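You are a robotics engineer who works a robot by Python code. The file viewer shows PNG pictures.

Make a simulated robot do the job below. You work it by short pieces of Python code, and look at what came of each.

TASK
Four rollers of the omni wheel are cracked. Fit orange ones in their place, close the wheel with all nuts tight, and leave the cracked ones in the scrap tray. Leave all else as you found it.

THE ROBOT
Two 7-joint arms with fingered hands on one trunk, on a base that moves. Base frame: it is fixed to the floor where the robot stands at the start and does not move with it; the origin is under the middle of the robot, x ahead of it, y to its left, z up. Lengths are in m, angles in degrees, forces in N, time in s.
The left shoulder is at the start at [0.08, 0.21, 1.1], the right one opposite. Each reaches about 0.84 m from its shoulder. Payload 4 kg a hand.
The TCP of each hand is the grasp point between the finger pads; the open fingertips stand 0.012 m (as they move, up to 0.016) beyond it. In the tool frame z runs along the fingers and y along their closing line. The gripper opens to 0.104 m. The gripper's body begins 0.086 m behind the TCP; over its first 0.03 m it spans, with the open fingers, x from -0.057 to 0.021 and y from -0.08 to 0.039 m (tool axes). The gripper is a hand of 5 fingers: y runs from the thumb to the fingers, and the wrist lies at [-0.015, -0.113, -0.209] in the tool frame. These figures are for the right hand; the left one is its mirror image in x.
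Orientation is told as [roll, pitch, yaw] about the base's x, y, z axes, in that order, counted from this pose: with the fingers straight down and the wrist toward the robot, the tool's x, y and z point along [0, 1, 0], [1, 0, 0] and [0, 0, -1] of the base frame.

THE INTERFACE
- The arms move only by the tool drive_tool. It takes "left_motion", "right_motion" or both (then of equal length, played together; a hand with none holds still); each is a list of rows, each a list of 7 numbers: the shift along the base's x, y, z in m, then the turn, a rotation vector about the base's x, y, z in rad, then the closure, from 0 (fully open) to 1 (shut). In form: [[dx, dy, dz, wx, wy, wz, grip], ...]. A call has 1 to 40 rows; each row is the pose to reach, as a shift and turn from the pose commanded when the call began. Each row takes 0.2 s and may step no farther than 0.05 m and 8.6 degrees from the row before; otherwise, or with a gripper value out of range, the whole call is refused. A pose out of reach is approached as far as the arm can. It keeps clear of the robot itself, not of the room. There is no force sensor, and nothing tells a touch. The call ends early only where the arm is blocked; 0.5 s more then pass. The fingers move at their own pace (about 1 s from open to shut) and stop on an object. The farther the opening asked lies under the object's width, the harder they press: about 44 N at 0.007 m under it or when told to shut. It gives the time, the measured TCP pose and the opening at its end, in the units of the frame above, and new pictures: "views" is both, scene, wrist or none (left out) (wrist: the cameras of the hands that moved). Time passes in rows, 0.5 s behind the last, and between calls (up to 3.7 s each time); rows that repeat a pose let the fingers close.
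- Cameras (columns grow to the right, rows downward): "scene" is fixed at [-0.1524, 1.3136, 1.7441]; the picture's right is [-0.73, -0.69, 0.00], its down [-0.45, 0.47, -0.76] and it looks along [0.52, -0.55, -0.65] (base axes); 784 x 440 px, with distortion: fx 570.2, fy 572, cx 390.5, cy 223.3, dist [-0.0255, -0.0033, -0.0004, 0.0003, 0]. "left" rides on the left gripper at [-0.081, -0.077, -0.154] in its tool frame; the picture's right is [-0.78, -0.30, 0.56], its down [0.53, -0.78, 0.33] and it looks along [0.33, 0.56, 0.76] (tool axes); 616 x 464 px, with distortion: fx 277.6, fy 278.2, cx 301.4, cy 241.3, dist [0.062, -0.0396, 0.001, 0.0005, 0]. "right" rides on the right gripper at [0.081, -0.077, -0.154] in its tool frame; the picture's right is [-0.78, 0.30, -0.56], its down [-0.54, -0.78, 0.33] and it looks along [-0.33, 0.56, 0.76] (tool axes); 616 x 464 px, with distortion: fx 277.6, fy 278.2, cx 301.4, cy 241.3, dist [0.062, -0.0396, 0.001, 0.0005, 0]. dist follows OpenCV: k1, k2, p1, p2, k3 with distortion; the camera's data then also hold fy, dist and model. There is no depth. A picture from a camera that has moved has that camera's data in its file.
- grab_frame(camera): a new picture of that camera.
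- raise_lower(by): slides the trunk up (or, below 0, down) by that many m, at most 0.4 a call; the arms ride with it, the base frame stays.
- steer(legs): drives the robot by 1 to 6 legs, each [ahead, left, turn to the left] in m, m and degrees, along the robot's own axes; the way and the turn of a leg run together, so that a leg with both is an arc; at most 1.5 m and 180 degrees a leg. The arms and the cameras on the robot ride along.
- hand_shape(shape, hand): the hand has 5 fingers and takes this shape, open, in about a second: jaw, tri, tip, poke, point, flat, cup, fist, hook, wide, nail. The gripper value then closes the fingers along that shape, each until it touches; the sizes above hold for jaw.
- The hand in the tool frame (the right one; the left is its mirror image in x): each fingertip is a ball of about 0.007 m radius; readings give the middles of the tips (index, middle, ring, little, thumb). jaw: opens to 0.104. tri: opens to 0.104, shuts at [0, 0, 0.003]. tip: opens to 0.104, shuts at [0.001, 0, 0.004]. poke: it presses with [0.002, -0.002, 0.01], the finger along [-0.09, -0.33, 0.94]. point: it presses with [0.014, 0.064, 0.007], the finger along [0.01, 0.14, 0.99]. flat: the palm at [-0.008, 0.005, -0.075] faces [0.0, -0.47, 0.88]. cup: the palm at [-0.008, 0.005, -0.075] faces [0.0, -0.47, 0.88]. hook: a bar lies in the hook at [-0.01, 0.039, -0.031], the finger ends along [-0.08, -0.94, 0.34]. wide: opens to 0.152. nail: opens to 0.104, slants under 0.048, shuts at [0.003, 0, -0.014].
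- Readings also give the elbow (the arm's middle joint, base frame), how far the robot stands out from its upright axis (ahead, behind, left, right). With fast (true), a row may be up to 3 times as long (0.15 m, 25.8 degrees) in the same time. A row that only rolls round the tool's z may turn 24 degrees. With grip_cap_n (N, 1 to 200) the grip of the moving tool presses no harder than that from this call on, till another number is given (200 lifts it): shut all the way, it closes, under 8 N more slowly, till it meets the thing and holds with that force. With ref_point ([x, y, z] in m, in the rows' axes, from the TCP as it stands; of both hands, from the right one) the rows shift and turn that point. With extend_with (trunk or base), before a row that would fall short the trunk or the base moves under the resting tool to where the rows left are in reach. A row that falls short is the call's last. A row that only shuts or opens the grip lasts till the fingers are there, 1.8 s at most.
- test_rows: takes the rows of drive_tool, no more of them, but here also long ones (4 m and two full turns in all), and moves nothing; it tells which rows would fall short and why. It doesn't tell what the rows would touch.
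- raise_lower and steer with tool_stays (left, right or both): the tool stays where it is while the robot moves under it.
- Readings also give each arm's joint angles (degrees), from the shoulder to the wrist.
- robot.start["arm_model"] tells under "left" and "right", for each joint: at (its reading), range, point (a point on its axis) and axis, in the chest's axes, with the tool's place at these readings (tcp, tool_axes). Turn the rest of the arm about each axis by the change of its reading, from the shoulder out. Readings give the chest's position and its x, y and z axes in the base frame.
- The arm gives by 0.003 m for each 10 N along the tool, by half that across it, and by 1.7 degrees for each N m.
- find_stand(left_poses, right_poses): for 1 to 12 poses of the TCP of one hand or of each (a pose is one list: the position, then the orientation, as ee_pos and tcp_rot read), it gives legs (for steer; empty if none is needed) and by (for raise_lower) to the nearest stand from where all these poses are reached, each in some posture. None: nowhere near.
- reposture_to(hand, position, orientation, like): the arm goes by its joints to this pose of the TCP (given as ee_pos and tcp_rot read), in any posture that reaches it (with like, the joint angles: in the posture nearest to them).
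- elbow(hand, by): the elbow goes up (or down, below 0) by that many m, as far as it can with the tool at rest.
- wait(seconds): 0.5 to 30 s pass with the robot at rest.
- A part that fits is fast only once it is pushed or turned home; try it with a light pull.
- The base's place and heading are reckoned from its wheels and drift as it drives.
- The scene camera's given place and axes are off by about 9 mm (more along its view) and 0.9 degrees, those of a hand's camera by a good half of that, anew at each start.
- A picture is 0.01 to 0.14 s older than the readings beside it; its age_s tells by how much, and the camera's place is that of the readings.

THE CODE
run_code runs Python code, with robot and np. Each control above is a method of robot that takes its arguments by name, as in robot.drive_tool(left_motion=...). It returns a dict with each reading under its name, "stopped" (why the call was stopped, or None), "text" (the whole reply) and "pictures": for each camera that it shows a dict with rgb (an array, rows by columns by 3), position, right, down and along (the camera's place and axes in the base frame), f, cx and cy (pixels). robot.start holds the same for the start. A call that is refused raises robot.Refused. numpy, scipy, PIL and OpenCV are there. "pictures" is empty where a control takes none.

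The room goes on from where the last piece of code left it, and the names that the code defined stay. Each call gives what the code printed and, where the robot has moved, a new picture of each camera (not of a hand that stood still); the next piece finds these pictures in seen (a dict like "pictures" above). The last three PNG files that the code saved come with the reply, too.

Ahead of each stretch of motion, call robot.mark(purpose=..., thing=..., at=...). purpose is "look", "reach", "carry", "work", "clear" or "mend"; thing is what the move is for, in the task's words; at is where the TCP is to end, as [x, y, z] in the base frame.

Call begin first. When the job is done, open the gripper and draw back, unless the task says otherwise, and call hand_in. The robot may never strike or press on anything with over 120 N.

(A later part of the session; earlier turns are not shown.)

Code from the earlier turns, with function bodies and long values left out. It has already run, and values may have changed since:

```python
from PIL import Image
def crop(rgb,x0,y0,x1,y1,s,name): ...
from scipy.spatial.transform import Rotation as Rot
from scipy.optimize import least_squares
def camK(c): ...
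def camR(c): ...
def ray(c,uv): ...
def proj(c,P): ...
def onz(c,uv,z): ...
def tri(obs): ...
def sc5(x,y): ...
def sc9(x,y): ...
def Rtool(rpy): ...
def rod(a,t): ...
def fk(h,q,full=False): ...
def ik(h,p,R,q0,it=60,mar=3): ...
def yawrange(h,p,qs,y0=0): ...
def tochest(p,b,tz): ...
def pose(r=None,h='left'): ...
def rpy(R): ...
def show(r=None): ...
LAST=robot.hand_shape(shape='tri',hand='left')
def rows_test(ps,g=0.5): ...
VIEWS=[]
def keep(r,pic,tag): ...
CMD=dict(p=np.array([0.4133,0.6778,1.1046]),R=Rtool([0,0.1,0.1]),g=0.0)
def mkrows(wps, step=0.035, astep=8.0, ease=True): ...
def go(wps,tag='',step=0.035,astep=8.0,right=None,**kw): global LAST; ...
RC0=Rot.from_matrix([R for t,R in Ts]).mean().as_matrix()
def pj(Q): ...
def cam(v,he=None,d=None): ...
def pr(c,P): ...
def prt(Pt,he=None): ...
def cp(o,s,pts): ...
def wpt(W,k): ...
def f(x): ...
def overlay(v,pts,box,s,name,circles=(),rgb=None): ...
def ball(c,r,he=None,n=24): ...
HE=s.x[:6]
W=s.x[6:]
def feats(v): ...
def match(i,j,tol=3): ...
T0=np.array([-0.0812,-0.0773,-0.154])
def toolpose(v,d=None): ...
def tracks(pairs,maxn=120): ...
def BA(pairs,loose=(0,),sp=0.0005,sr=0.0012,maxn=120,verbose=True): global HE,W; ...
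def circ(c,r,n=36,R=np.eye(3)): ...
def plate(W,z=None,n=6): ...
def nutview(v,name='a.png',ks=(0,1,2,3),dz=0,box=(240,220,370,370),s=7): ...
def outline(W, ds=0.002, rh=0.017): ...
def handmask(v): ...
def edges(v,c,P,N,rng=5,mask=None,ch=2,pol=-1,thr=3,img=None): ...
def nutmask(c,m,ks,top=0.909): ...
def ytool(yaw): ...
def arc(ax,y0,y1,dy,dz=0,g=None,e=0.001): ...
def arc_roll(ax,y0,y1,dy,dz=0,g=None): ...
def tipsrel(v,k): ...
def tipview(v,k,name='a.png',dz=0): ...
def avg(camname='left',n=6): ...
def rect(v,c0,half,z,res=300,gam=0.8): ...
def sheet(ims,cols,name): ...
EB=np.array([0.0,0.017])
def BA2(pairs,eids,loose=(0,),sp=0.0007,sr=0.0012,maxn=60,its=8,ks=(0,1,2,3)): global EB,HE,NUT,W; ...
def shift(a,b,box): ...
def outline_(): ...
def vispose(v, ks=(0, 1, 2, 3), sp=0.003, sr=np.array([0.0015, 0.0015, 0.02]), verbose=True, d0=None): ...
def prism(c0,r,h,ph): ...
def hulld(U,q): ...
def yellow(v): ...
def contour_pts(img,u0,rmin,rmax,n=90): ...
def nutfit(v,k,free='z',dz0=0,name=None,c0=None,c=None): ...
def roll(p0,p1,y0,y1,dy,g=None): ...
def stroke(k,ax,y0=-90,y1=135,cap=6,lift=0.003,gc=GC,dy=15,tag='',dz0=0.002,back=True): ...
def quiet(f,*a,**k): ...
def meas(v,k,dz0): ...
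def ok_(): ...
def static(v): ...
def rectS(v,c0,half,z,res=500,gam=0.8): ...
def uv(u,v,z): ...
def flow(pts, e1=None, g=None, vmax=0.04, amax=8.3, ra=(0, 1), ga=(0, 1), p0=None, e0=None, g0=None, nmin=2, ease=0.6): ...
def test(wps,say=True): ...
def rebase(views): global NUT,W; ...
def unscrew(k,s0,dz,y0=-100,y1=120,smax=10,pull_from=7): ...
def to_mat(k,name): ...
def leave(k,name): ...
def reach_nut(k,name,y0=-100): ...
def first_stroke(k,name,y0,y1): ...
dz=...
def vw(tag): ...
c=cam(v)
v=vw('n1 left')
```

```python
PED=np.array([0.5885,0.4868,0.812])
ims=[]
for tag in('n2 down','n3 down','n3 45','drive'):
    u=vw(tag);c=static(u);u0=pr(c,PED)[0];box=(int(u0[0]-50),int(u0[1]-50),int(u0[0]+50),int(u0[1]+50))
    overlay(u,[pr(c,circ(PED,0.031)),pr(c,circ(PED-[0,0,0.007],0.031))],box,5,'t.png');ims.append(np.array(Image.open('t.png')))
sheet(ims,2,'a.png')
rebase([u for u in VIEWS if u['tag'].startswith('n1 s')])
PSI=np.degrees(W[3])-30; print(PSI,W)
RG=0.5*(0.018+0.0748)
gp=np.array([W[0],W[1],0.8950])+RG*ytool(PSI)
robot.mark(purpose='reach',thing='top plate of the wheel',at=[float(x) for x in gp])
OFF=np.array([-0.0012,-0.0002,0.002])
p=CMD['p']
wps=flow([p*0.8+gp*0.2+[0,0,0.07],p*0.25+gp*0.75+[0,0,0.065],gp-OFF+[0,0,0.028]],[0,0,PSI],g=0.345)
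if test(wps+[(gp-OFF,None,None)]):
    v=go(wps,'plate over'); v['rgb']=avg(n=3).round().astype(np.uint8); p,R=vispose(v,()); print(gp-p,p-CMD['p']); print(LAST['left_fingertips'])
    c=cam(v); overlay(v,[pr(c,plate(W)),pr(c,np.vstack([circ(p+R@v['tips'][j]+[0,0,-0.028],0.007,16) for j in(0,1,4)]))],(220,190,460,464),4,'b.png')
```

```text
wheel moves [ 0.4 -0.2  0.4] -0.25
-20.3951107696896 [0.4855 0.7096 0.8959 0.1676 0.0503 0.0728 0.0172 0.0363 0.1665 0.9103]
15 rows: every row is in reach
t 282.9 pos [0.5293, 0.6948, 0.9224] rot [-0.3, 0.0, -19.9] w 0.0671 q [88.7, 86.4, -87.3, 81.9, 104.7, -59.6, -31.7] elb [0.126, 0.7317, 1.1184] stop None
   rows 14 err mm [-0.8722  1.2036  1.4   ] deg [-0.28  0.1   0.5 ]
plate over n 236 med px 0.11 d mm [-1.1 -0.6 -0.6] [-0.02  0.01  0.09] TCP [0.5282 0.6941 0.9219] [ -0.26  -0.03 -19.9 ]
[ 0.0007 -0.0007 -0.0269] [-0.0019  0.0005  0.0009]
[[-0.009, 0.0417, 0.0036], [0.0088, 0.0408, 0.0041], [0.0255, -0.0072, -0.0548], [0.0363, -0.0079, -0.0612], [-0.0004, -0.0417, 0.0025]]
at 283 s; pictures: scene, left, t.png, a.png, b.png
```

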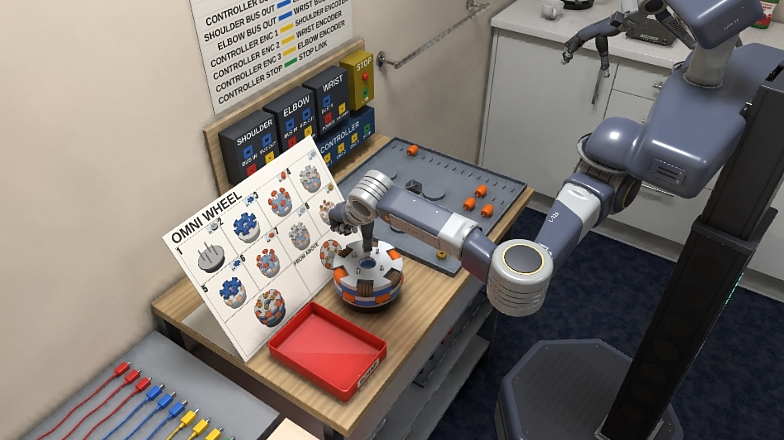

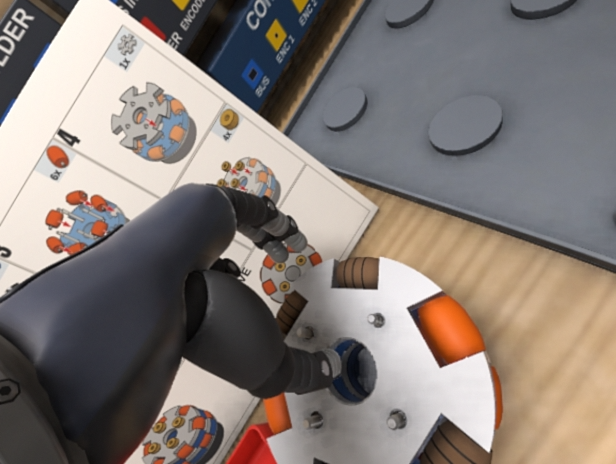

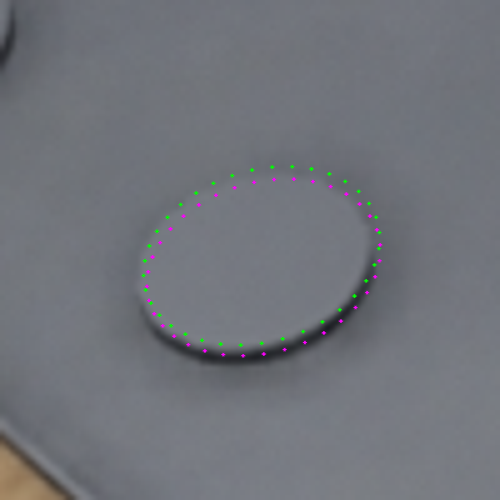

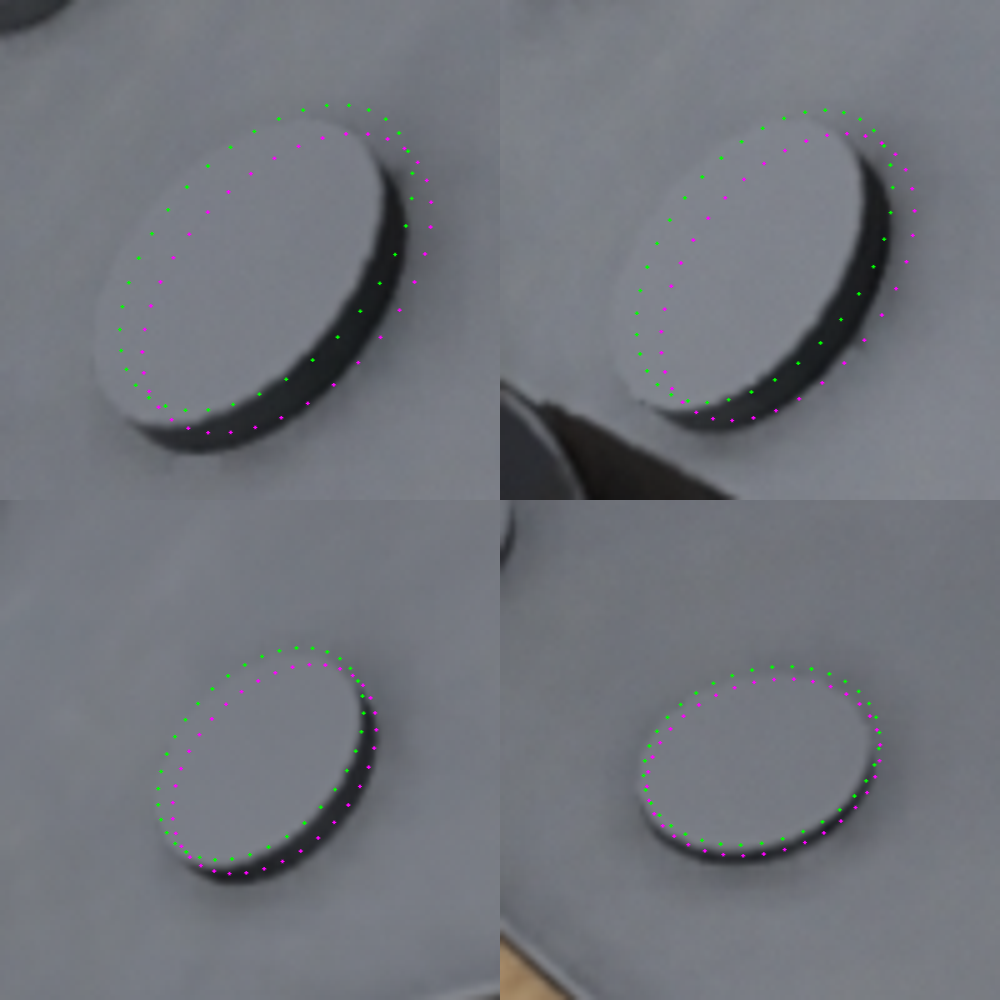

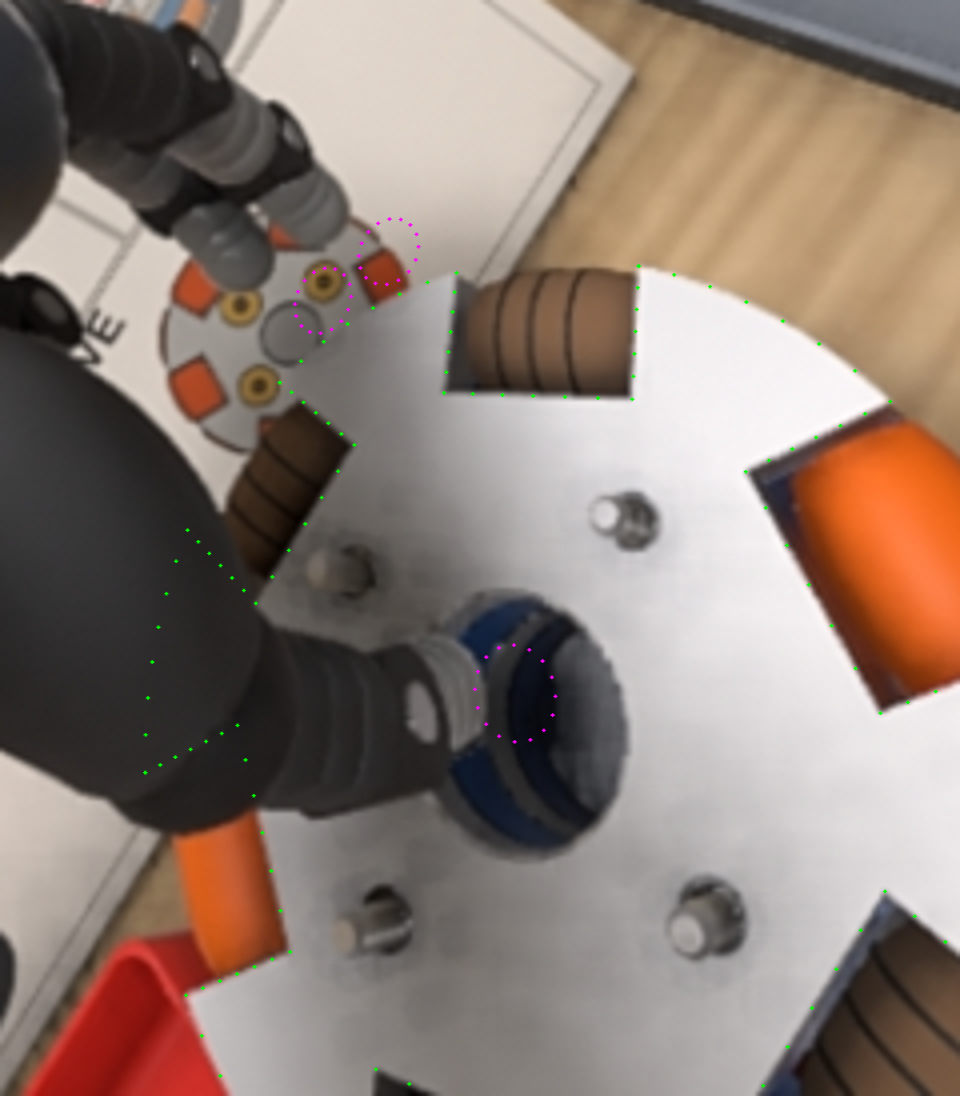

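```python
OFF=np.array([-0.0016,0.0004,0.0014])
v=go([(gp-OFF+[0,0,0.012],None,None),(gp-OFF,None,None,0.006),(None,None,None),(None,None,0.50)],'plate grip',grip_cap_n=20); v['rgb']=avg(n=3).round().astype(np.uint8); p,R=vispose(v,()); print(gp-p,p-CMD['p']); print(LAST['left_fingertips'])
c=cam(v); overlay(v,[pr(c,plate(W)),np.vstack([ball(v['tips'][j],0.007) for j in(0,1,4)])],(220,190,460,464),4,'a.png')
VG=v
```

```text
t 285.7 pos [0.5299, 0.6926, 0.896] rot [-0.2, 0.0, -19.9] w 0.0519 q [88.6, 83.2, -89.0, 81.8, 102.2, -57.5, -32.5] elb [0.1249, 0.7311, 1.1027] stop None
   rows 5 err mm [-0.6722 -0.3964  2.4   ] deg [-0.19  0.07  0.5 ]
plate grip n 194 med px 0.11 d mm [-0.7  0.5 -1.2] [-0.01  0.01  0.16] TCP [0.5294 0.6934 0.8957] [ -0.2   -0.02 -19.79]
[-0.0004  0.     -0.0007] [-0.0012  0.0004  0.0021]
[[-0.0096, 0.0327, 0.0043], [0.009, 0.0321, 0.0041], [0.0257, -0.0059, -0.0622], [0.0365, -0.0069, -0.0674], [0.0, -0.0347, 0.003]]
at 286 s; pictures: scene, left, a.png
```

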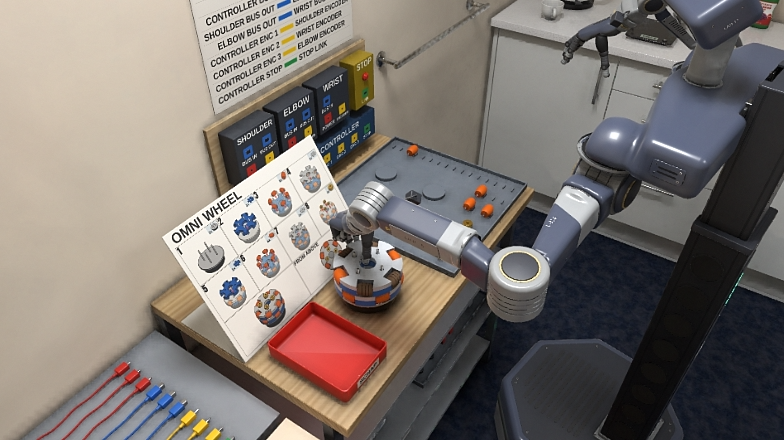

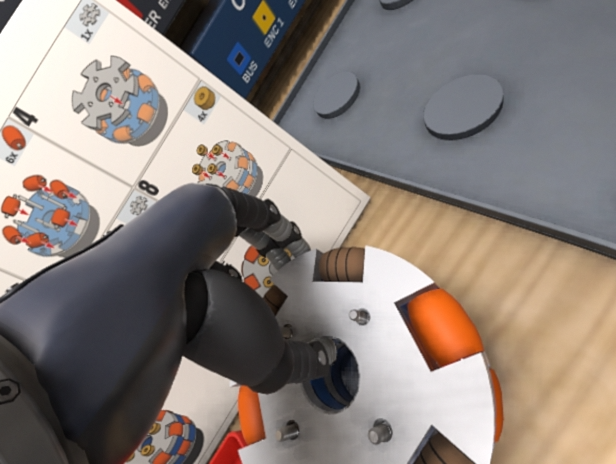

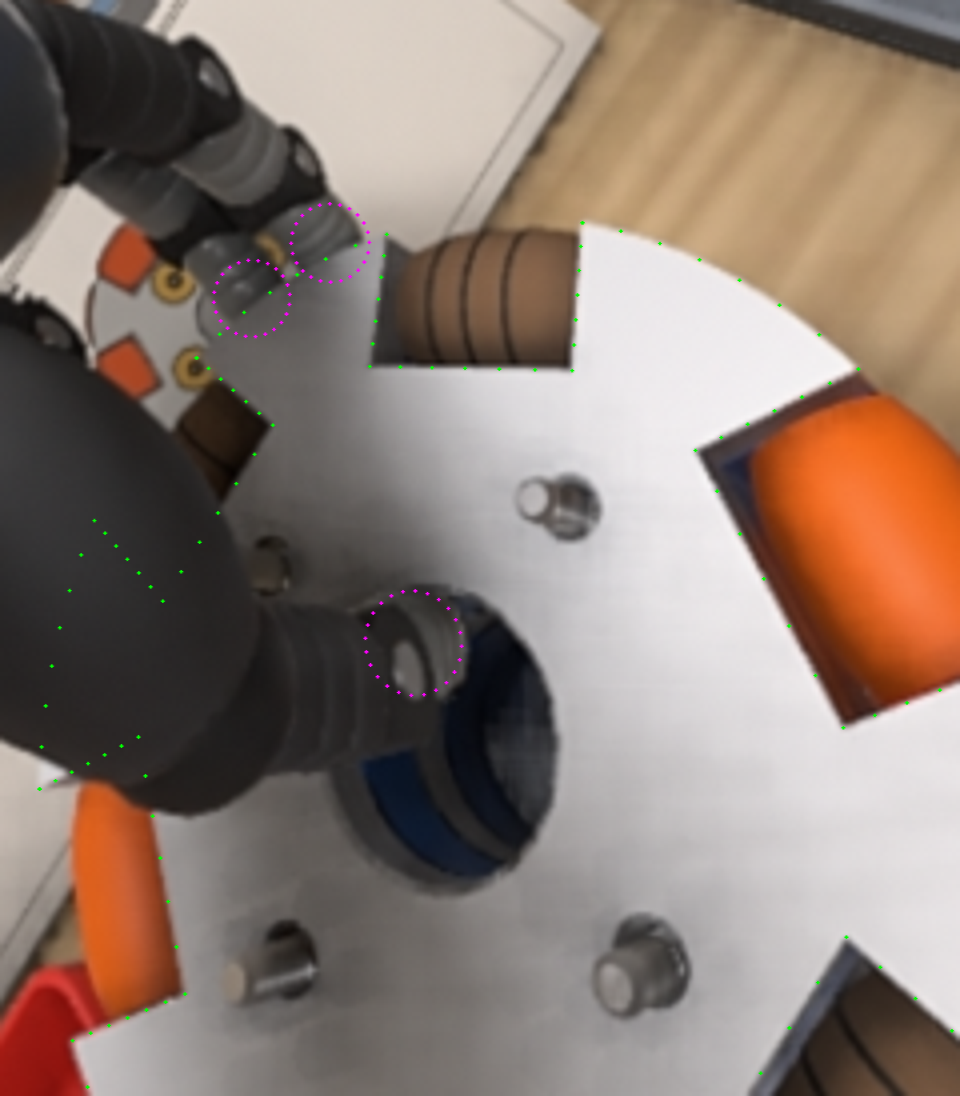

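```python
WP=W.copy()   # plate model: own frame, centre of top face at origin
WP[:3]=0;WP[3]=0
def platefit(v,T=None,rngs=(8,5,3,2,2),say=True,extra=None):
    # pose (t,R) of the plate in the tool frame
    P,N=outline(WP,rh=EB[1]); t,Rp=T
    Rc=Rot.from_rotvec(HE[3:]).as_matrix()@RC0; tc=T0+HE[:3]
    def cc(t,Rp): return dict(position=Rp.T@(tc-t),Rc=Rp.T@Rc)
    for rng in rngs:
        m=handmask(v)
        ok,e,n=edges(v,cc(t,Rp),P,N,rng,m,img=None if extra is None else extra)
        def f(x):
            r=(np.sum((pr(cc(t+x[:3],Rot.from_rotvec(x[3:]).as_matrix()@Rp),P[ok])-e[ok])*n[ok],1)+EB[0])/(0.25*rng)
            return np.r_[np.sign(r)*np.sqrt(np.log1p(r*r)),x[:3]/0.01,x[3:]/0.2]
        x=least_squares(f,np.zeros(6),x_scale=[1e-3]*3+[1e-2]*3).x; t=t+x[:3];Rp=Rot.from_rotvec(x[3:]).as_matrix()@Rp
    r=np.sum((pr(cc(t,Rp),P[ok])-e[ok])*n[ok],1)+EB[0]
    p,R=toolpose(v,v.get('ds',np.zeros(6)));Rw=R@Rp
    if say: print(v['tag'],'n',ok.sum(),'med',np.median(abs(r)).round(2),'in tool',(t*1000).round(1),'world',p+R@t,'rpy',Rot.from_matrix(Rw).as_euler('xyz',degrees=True).round(2))
    v['pl']=(t,Rp);v['plc']=cc(t,Rp);return t,Rp
p,R=toolpose(VG);TP0=platefit(VG,(R.T@(W[:3]-p),R.T@Rot.from_rotvec([0,0,W[3]]).as_matrix()))
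robot.mark(purpose='carry',thing='top plate to the pedestal on the mat',at=[0.629,0.474,0.824])
PGRIP=CMD['p'].copy()
v=go([(CMD['p']+[0,0,0.007],None,None,0.0025)],'plate up7'); v['rgb']=avg(n=3).round().astype(np.uint8); TP=platefit(v,TP0)
overlay(v,[pr(v['plc'],plate(WP))],(220,190,520,464),3.5,'a.png'); crop(avg('scene',4),320,215,420,325,8,'b.png')
```

```text
plate grip n 195 med 0.11 in tool [  0.4 -46.8  -0.2] world [0.4863 0.7092 0.897 ] rpy [-0.05 -0.23  9.43]
t 286.8 pos [0.5298, 0.6932, 0.9033] rot [-0.2, -0.2, -20.0] w 0.0518 q [88.6, 83.7, -88.3, 81.9, 102.5, -58.1, -32.3] elb [0.1248, 0.7314, 1.1072] stop None
   rows 3 err mm [-0.7722  0.2036  2.7   ] deg [-0.26 -0.12  0.39]
plate up7 n 191 med 0.09 in tool [  0.3 -47.2   2.9] world [0.4856 0.7093 0.8997] rpy [-1.85 -2.03  9.42]
at 287 s; pictures: scene, left, a.png, b.png
```

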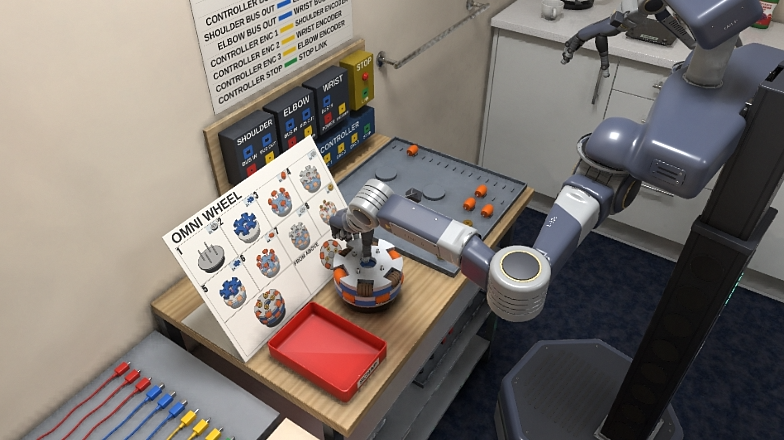

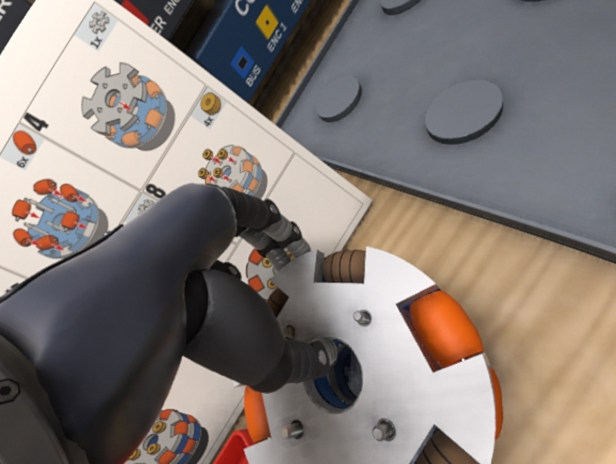

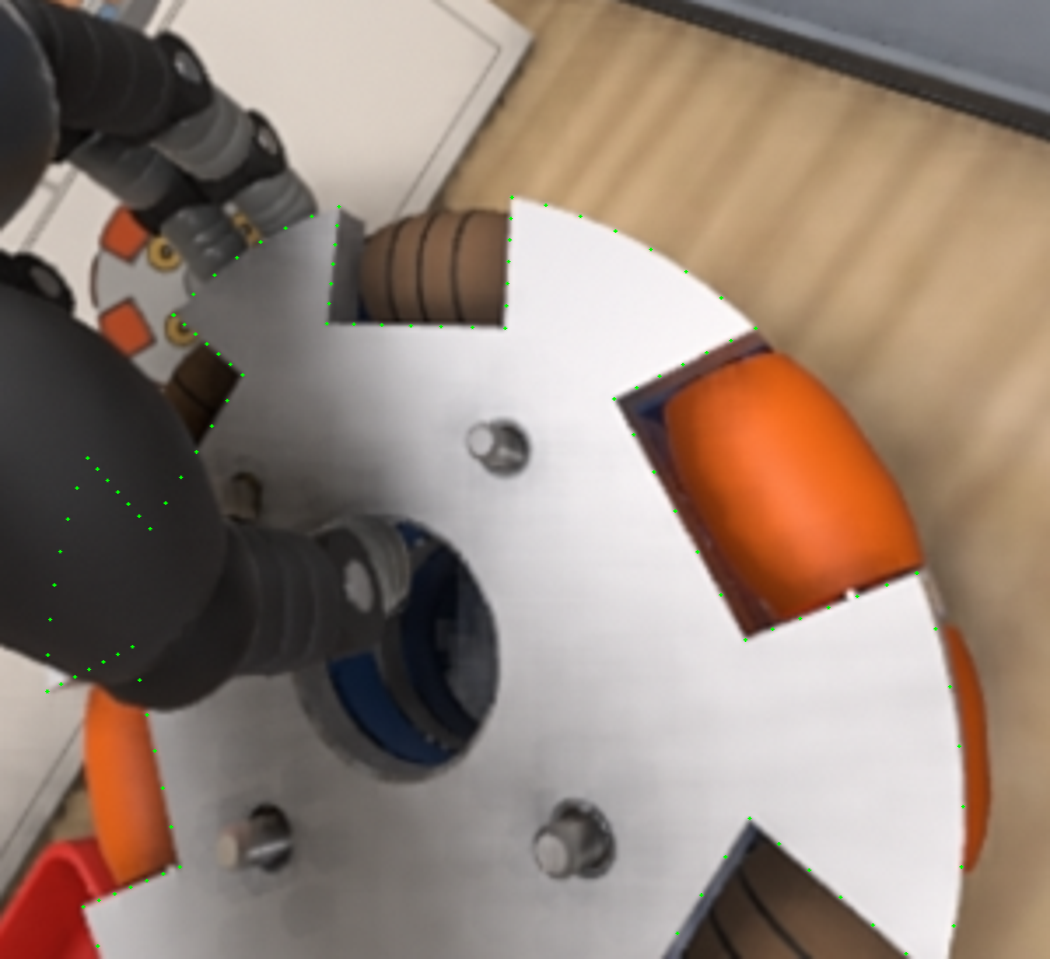

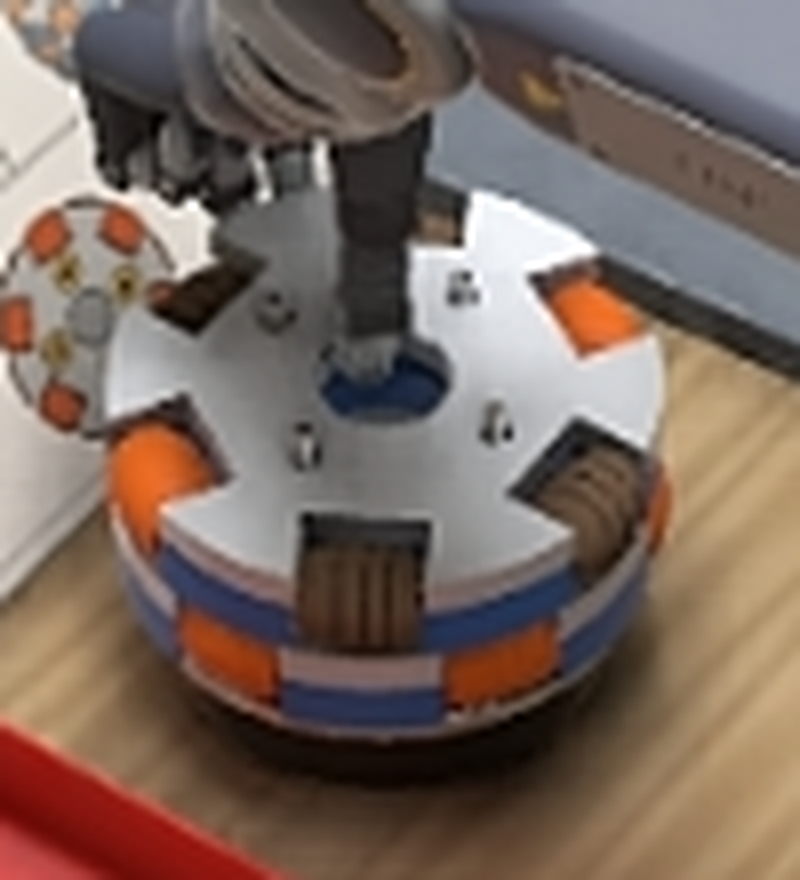

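```python
def tool_for(T,c,yaw,extra=0):
    t,Rp=T; Rw=Rot.from_rotvec([0,0,yaw]).as_matrix()
    if extra: Rp=Rot.from_rotvec([np.radians(extra),0,0]).as_matrix()@Rp; t=Rot.from_rotvec([np.radians(extra),0,0]).as_matrix()@t
    R=Rw@Rp.T; return np.array(c)-R@t,R
print(np.degrees(Rot.from_matrix(TP[1]@TP0[1].T).as_rotvec()))
OFF=np.array([-0.0012,0.0003,0.0022]); ROFF=Rot.from_rotvec(np.radians([-0.22,0,0.42])).as_matrix()  # true = ROFF @ commanded
CW=np.array([0.4858,0.7094,W[2]]); THW=np.radians(9.45)
p1,R1_=tool_for(TP,CW+[0,0,0.011],THW); print(p1,rpy(R1_))
v=go([(p1-OFF,ROFF.T@R1_,None,0.0025)],'plate up11'); v['rgb']=avg(n=3).round().astype(np.uint8); TP=platefit(v,TP)
print(np.degrees(Rot.from_matrix(TP[1]@TP0[1].T).as_rotvec()))
overlay(v,[pr(v['plc'],plate(WP))],(220,190,520,464),3.5,'a.png'); crop(avg('scene',4),320,215,420,325,8,'b.png')
```

```text
[-2.2859 -0.6529  0.02  ]
[0.5301 0.693  0.9078] [  0.3915   2.4718 -19.91  ]
t 287.9 pos [0.5312, 0.6931, 0.9081] rot [0.4, 2.8, -20.0] w 0.0512 q [86.8, 86.0, -88.6, 81.5, 101.7, -59.9, -29.9] elb [0.1346, 0.7343, 1.1193] stop None
   rows 3 err mm [-0.1378  0.4367  2.5293] deg [-0.1   0.31  0.33]
plate up11 n 205 med 0.13 in tool [  1.1 -48.1  13.8] world [0.4857 0.7099 0.8967] rpy [-0.06 -0.1   9.49]
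[-2.6071 -0.7183 -0.1217]
at 288 s; pictures: scene, left, a.png, b.png
```

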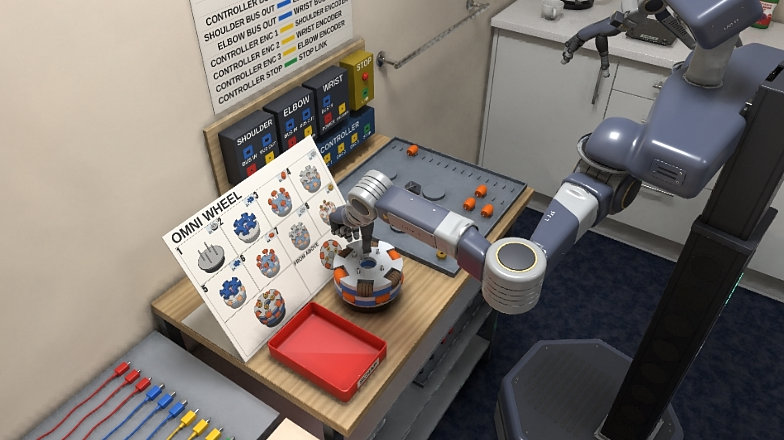

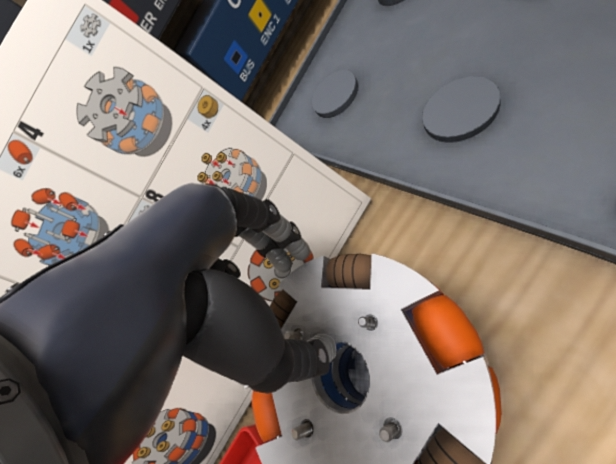

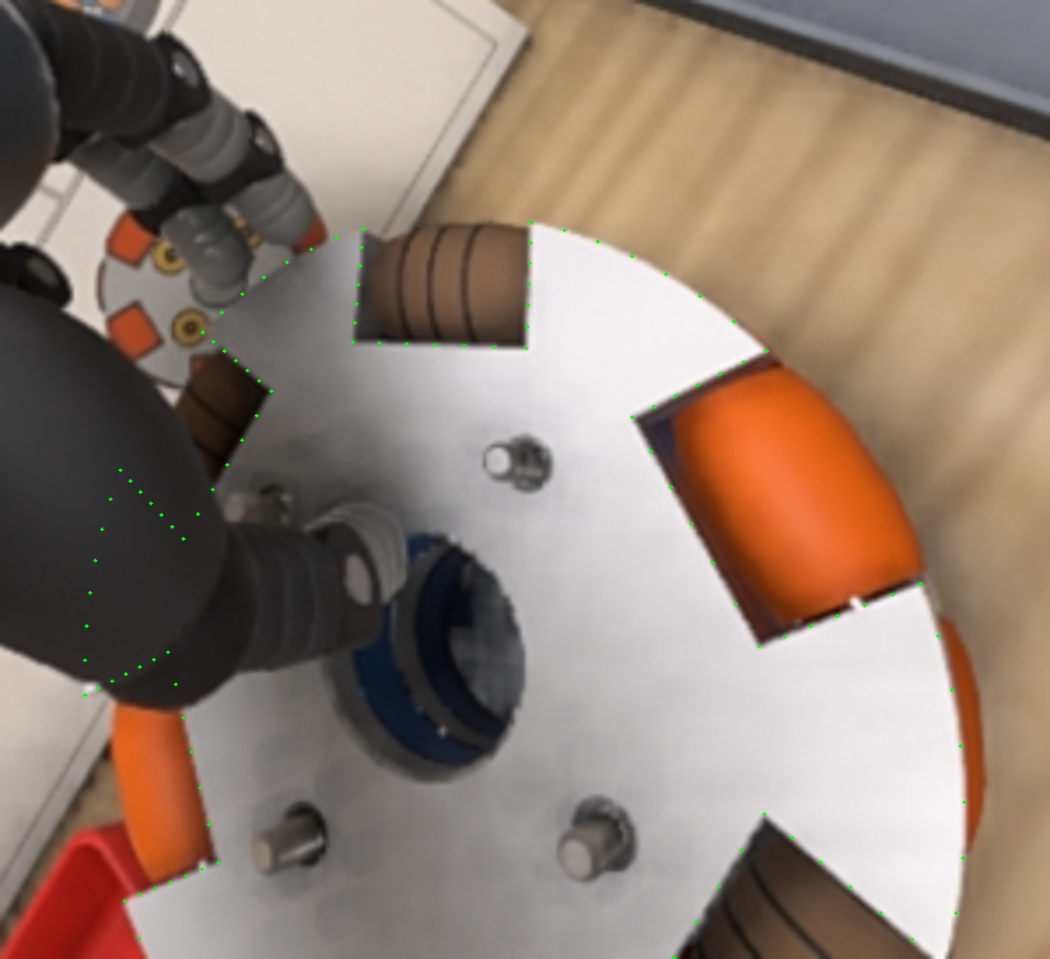

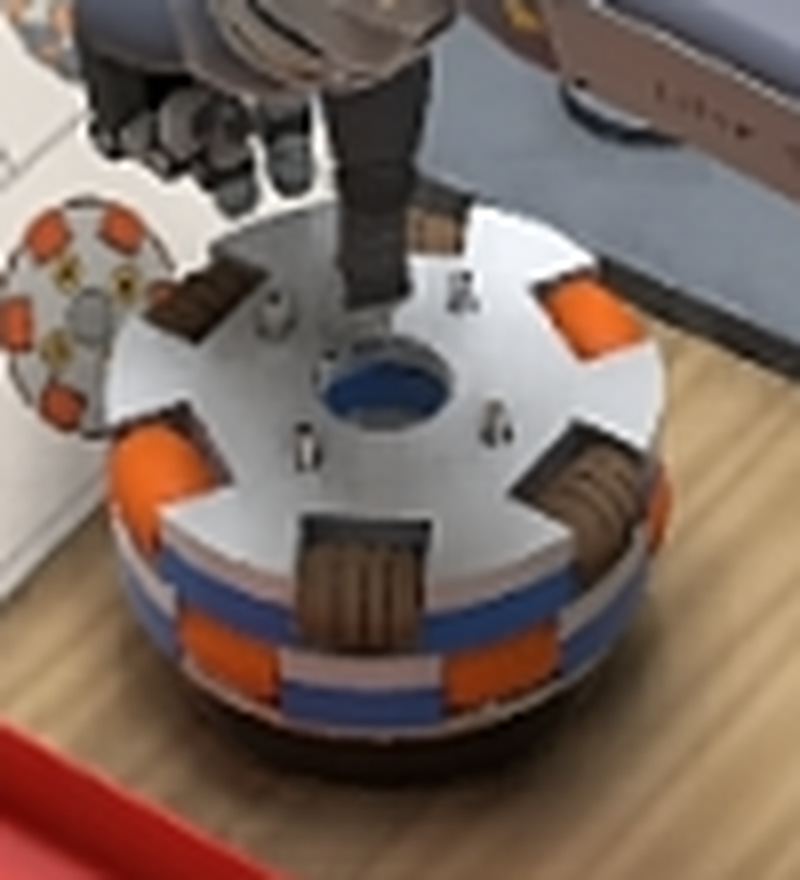

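```python
for tag in('plate over','plate grip','plate up7','plate up11'):
    u=vw(tag); print(tag,u['w'],(u['tips'][[0,1,4]]*1000).round(1).tolist())
a,b,c_=vw('plate grip'),vw('plate up7'),vw('plate up11')
print('thumb px',shift(a['rgb'],b['rgb'],(295,342,330,372)),shift(a['rgb'],c_['rgb'],(295,342,330,372)))
print('index px',shift(a['rgb'],b['rgb'],(268,215,300,243)),shift(a['rgb'],c_['rgb'],(268,215,300,243)))
ims=[]
for u in(a,b,c_):
    for box in((250,210,330,290),(285,320,365,400)):
        ims.append(np.array(Image.fromarray(np.clip((u['rgb']/255.)**0.7*255,0,255).astype(np.uint8)).crop(box).resize((440,440),Image.BICUBIC)))
sheet([ims[i] for i in(0,2,4,1,3,5)],3,'a.png')
```

```text
plate over 0.0671 [[-9.0, 41.7, 3.6], [8.8, 40.8, 4.1], [-0.4, -41.7, 2.5]]
plate grip 0.0519 [[-9.6, 32.7, 4.3], [9.0, 32.1, 4.1], [0.0, -34.7, 3.0]]
plate up7 0.0518 [[-9.6, 32.7, 4.3], [9.0, 32.1, 4.1], [0.0, -34.7, 3.0]]
plate up11 0.0512 [[-9.6, 32.7, 4.3], [9.0, 32.1, 4.1], [-0.3, -32.8, 3.4]]
thumb px (array([ 0.26, -0.22]), 0.983) (array([ 0.12, -1.85]), 0.936)
index px (array([0.16, 0.02]), 0.998) (array([-0.71,  0.31]), 0.997)
at 288 s; pictures: a.png
```

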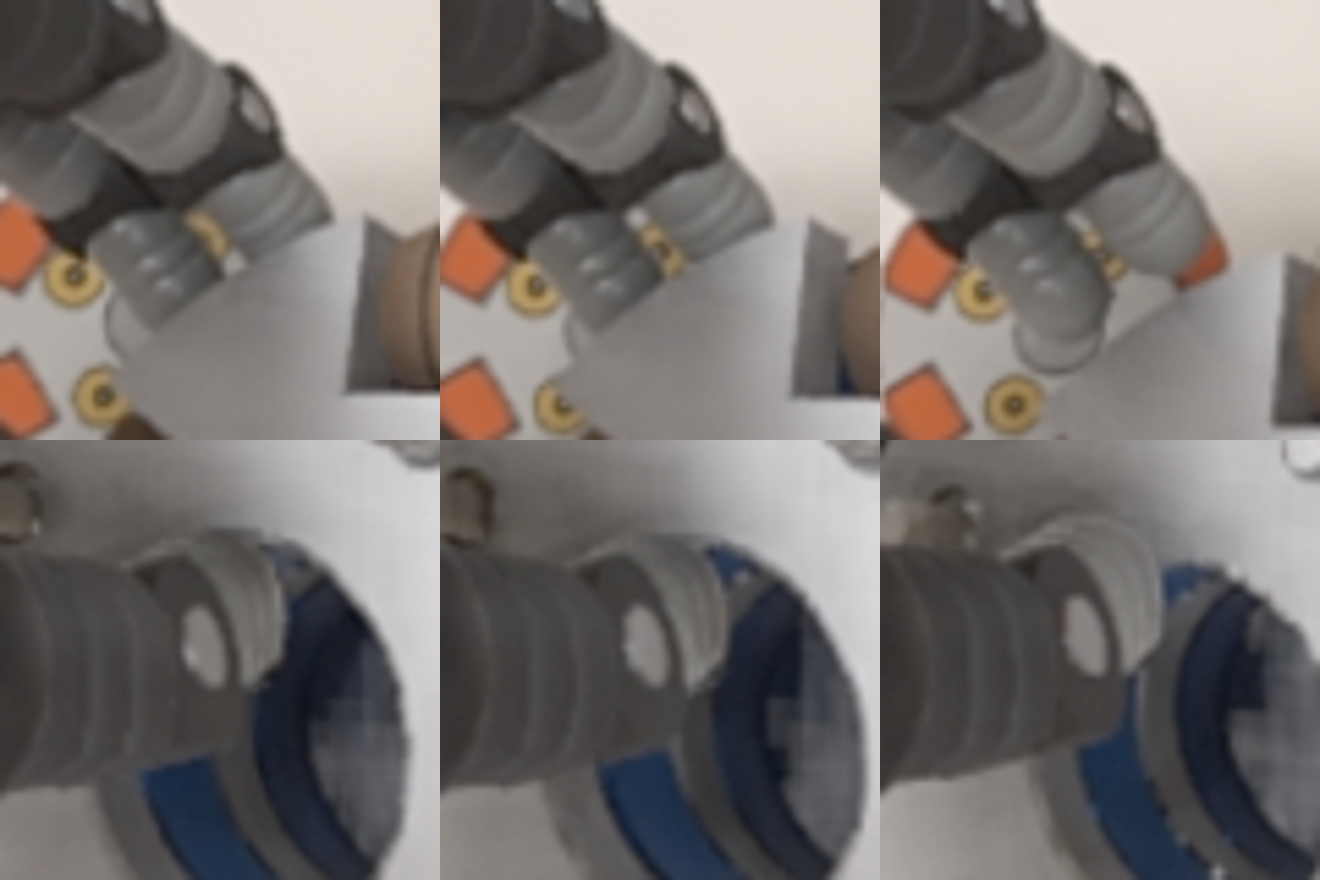

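```python
robot.mark(purpose='mend',thing='grip top plate anew',at=[float(x) for x in gp])
gp=np.array([0.4857,0.7096,0.8940])+RG*ytool(PSI)
Rg=Rot.from_rotvec(np.radians(-1.0)*ytool(PSI+90)).as_matrix()@Rtool([0,0,PSI])   # thumb side 1 mm lower
print('thumb z',(Rg@[0,-0.035,0.003])[2],'finger z',(Rg@[0,0.033,0.004])[2])
v=go([(None,None,0.345),(gp-OFF,ROFF.T@Rg,None,0.005),(None,None,None),(None,None,0.6)],'plate grip2',grip_cap_n=30); v['rgb']=avg(n=3).round().astype(np.uint8)
print((v['tips'][[0,1,4]]*1000).round(1).tolist())
p,R=toolpose(v);TP0=platefit(v,(R.T@(W[:3]-p),R.T@Rot.from_rotvec([0,0,W[3]]).as_matrix()))
overlay(v,[pr(v['plc'],plate(WP))],(220,190,520,464),3.5,'a.png')
```

```text
thumb z -0.003610377310774097 finger z -0.003423461368195209
t 290.5 pos [0.5286, 0.6929, 0.8938] rot [0.0, -0.6, -20.7] w 0.0445 q [88.9, 82.1, -89.0, 81.7, 101.9, -57.2, -33.9] elb [0.1252, 0.7281, 1.1009] stop None
   rows 6 err mm [-1.7913 -0.23    2.    ] deg [-0.08  0.37  0.12]
[[-8.2, 33.1, 4.7], [9.0, 31.8, 3.7], [1.0, -31.7, 3.3]]
plate grip2 n 192 med 0.1 in tool [  0.7 -45.8  -2.6] world [0.4864 0.7097 0.8964] rpy [-0.05 -0.16  9.59]
at 291 s; pictures: scene, left, a.png
```

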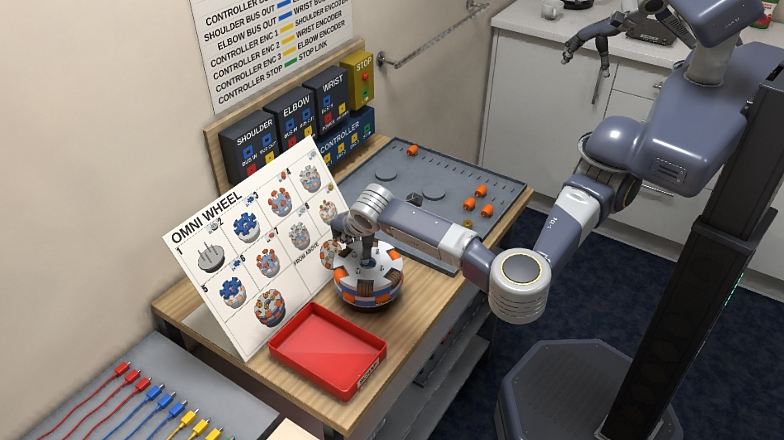

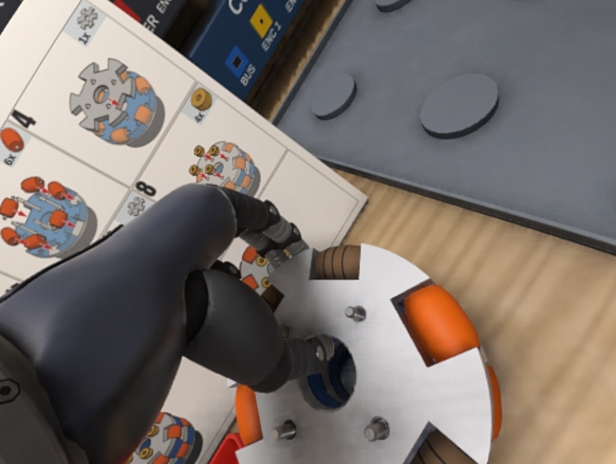

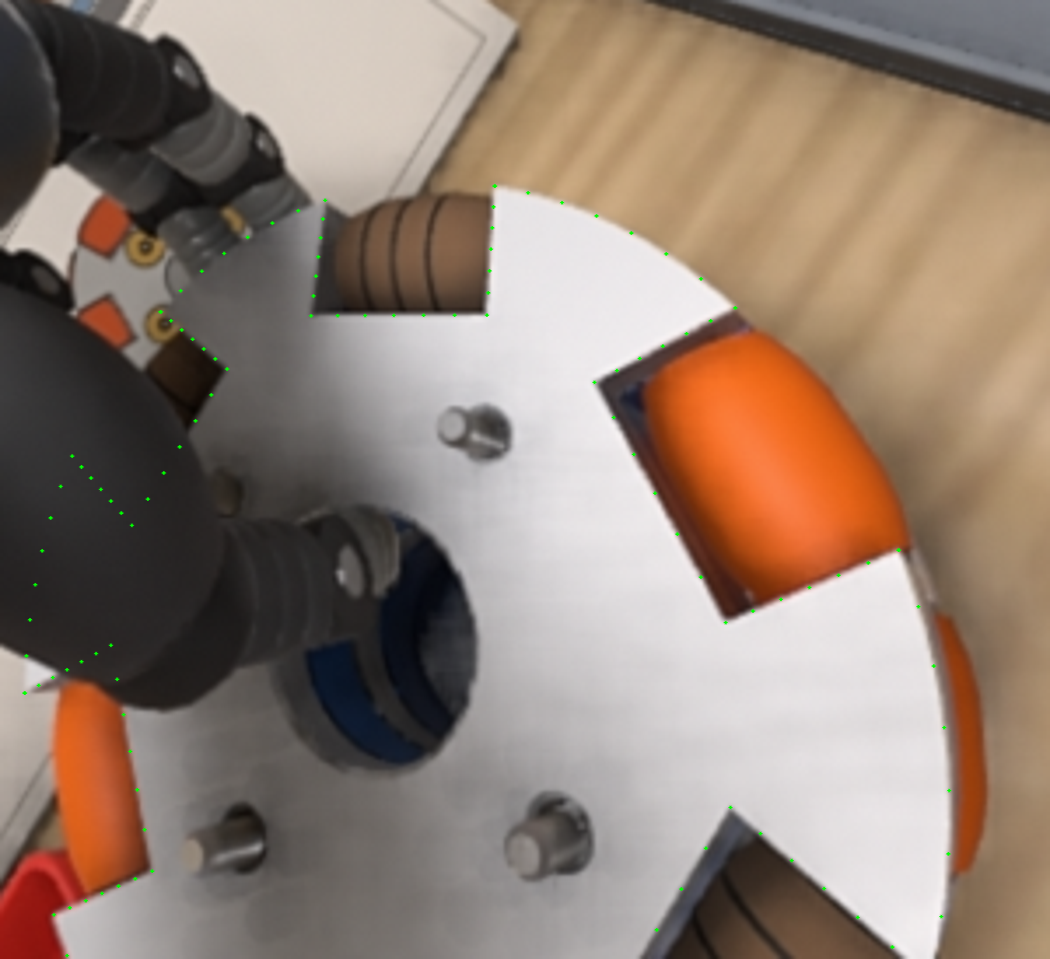

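```python
robot.mark(purpose='carry',thing='top plate to the pedestal on the mat',at=[0.629,0.474,0.824])
SB=avg('scene',4)
v=go([(CMD['p']+[0,0,0.007],None,None,0.0025)],'plate up7b'); v['rgb']=avg(n=3).round().astype(np.uint8); TP=platefit(v,TP0)
print(np.degrees(Rot.from_matrix(TP[1]@TP0[1].T).as_rotvec()),(v['tips'][[0,1,4]]*1000).round(1).tolist())
overlay(v,[pr(v['plc'],plate(WP))],(220,190,520,464),3.5,'a.png'); SC=avg('scene',4); crop(SC,320,215,420,325,8,'b.png'); print(shift(SB,SC,(357,285,375,298)))
```

```text
t 291.6 pos [0.5295, 0.6933, 0.9001] rot [-0.1, -0.8, -20.7] w 0.0461 q [89.0, 82.6, -88.3, 81.9, 102.3, -57.8, -33.7] elb [0.1262, 0.7301, 1.1038] stop None
   rows 3 err mm [-0.8913  0.17    1.3   ] deg [-0.24  0.22  0.11]
plate up7b n 194 med 0.1 in tool [  0.2 -47.3  -1.4] world [0.4858 0.7104 0.9013] rpy [ 0.09 -1.97  9.49]
[-1.2365  1.0446  0.0799] [[-9.5, 30.6, 4.7], [8.9, 30.9, 4.1], [1.5, -33.2, 3.5]]
(array([-0.21, -0.18]), 0.945)
at 292 s; pictures: scene, left, a.png, b.png
```

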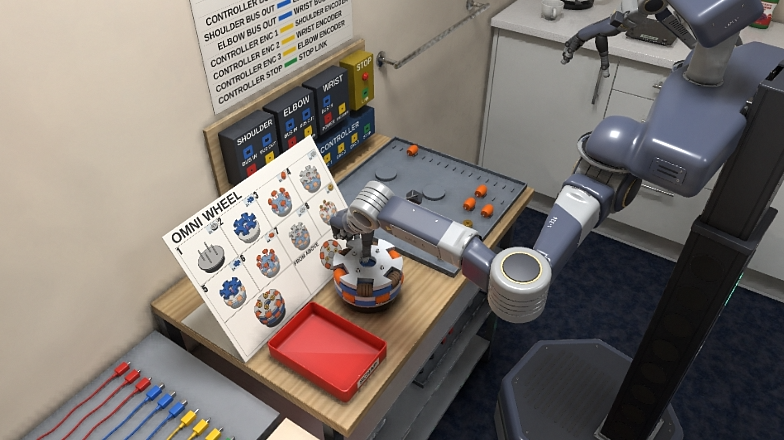

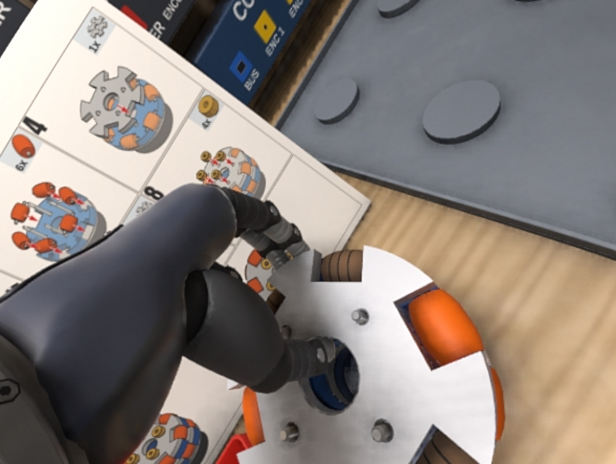

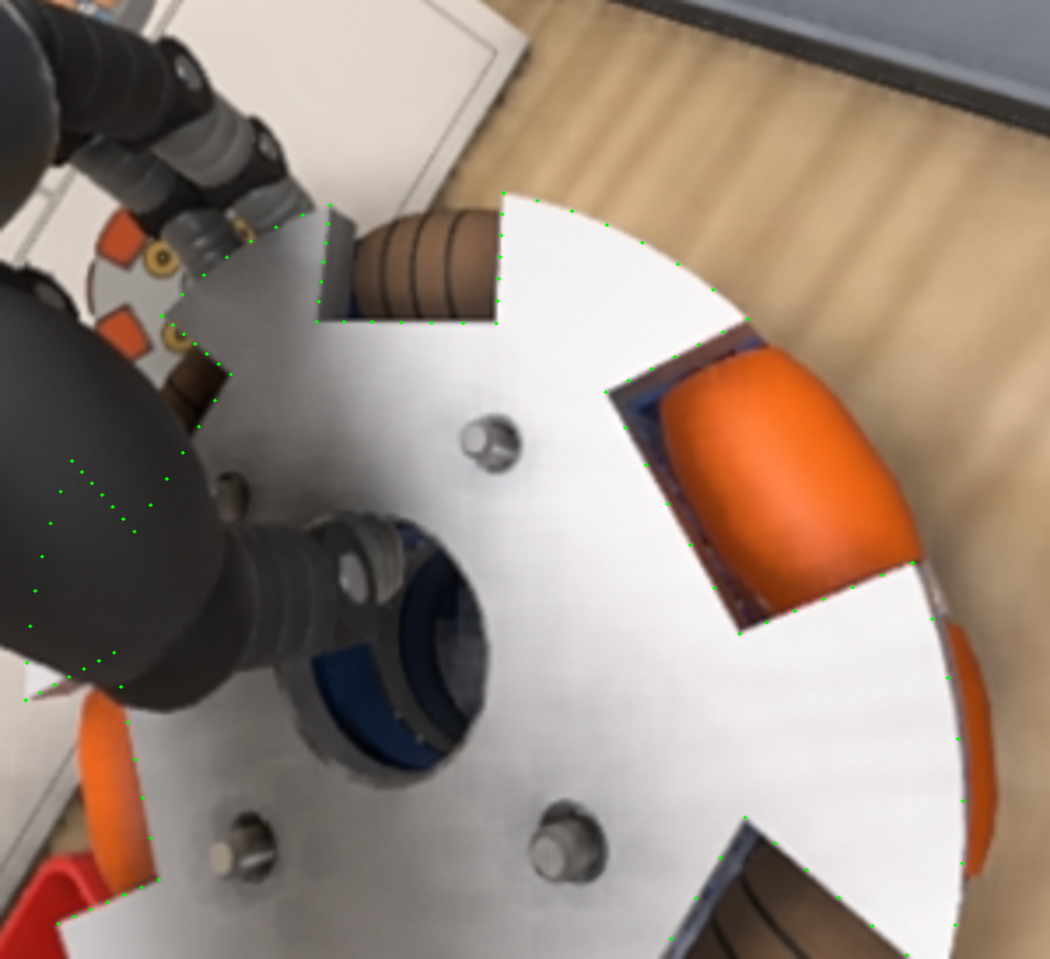

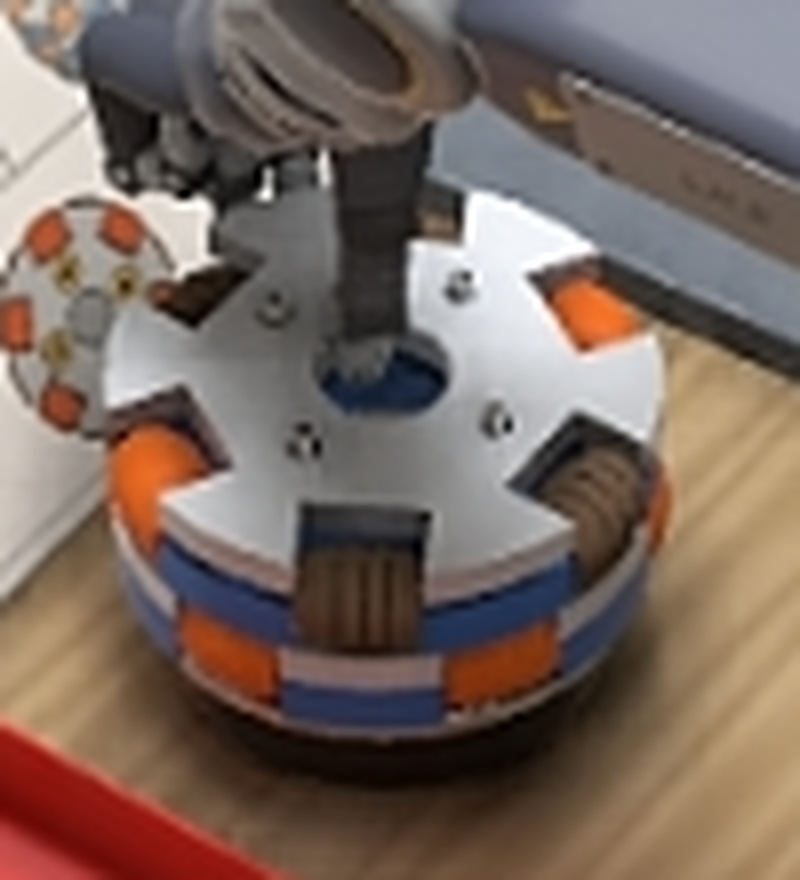

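```python
CW=np.array([0.4858,0.7098,W[2]]); THW=np.radians(9.5); OFF=np.array([-0.0012,0.0002,0.0018]); ROFF=Rot.from_rotvec(np.radians([-0.2,0.2,0.12])).as_matrix()
p1,R1_=tool_for(TP,CW+[0,0,0.010],THW); p2,_=tool_for(TP,CW+[0,0,0.019],THW); print(p1,rpy(R1_))
v=go([(p1-OFF,ROFF.T@R1_,None,0.0025),(p2-OFF,None,None,0.0046)],'plate up19'); v['rgb']=avg(n=3).round().astype(np.uint8); TP=platefit(v,TP)
print(np.degrees(Rot.from_matrix(TP[1]@TP0[1].T).as_rotvec()),(v['tips'][[0,1,4]]*1000).round(1).tolist())
overlay(v,[pr(v['plc'],plate(WP))],(220,190,520,464),3.5,'a.png'); SC=avg('scene',4); crop(SC,320,215,420,325,8,'b.png')
```

```text
[0.5299 0.6928 0.9038] [ -1.0619   0.8182 -20.7229]
t 292.9 pos [0.5303, 0.6935, 0.9122] rot [-0.7, 0.4, -20.9] w 0.0439 q [87.8, 84.1, -87.1, 80.7, 103.5, -60.4, -33.1] elb [0.132, 0.7301, 1.1106] stop None
   rows 4 err mm [-0.8108  0.8518  1.1546] deg [-0.01 -0.32 -0.06]
plate up19 n 187 med 0.11 in tool [ -0.3 -47.6  -1. ] world [0.4858 0.7102 0.9135] rpy [ 1.37 -1.62  9.46]
[-1.4348  2.7304 -0.0838] [[-9.8, 29.9, 3.6], [9.0, 30.1, 3.7], [1.1, -33.1, 3.7]]
at 293 s; pictures: scene, left, a.png, b.png
```

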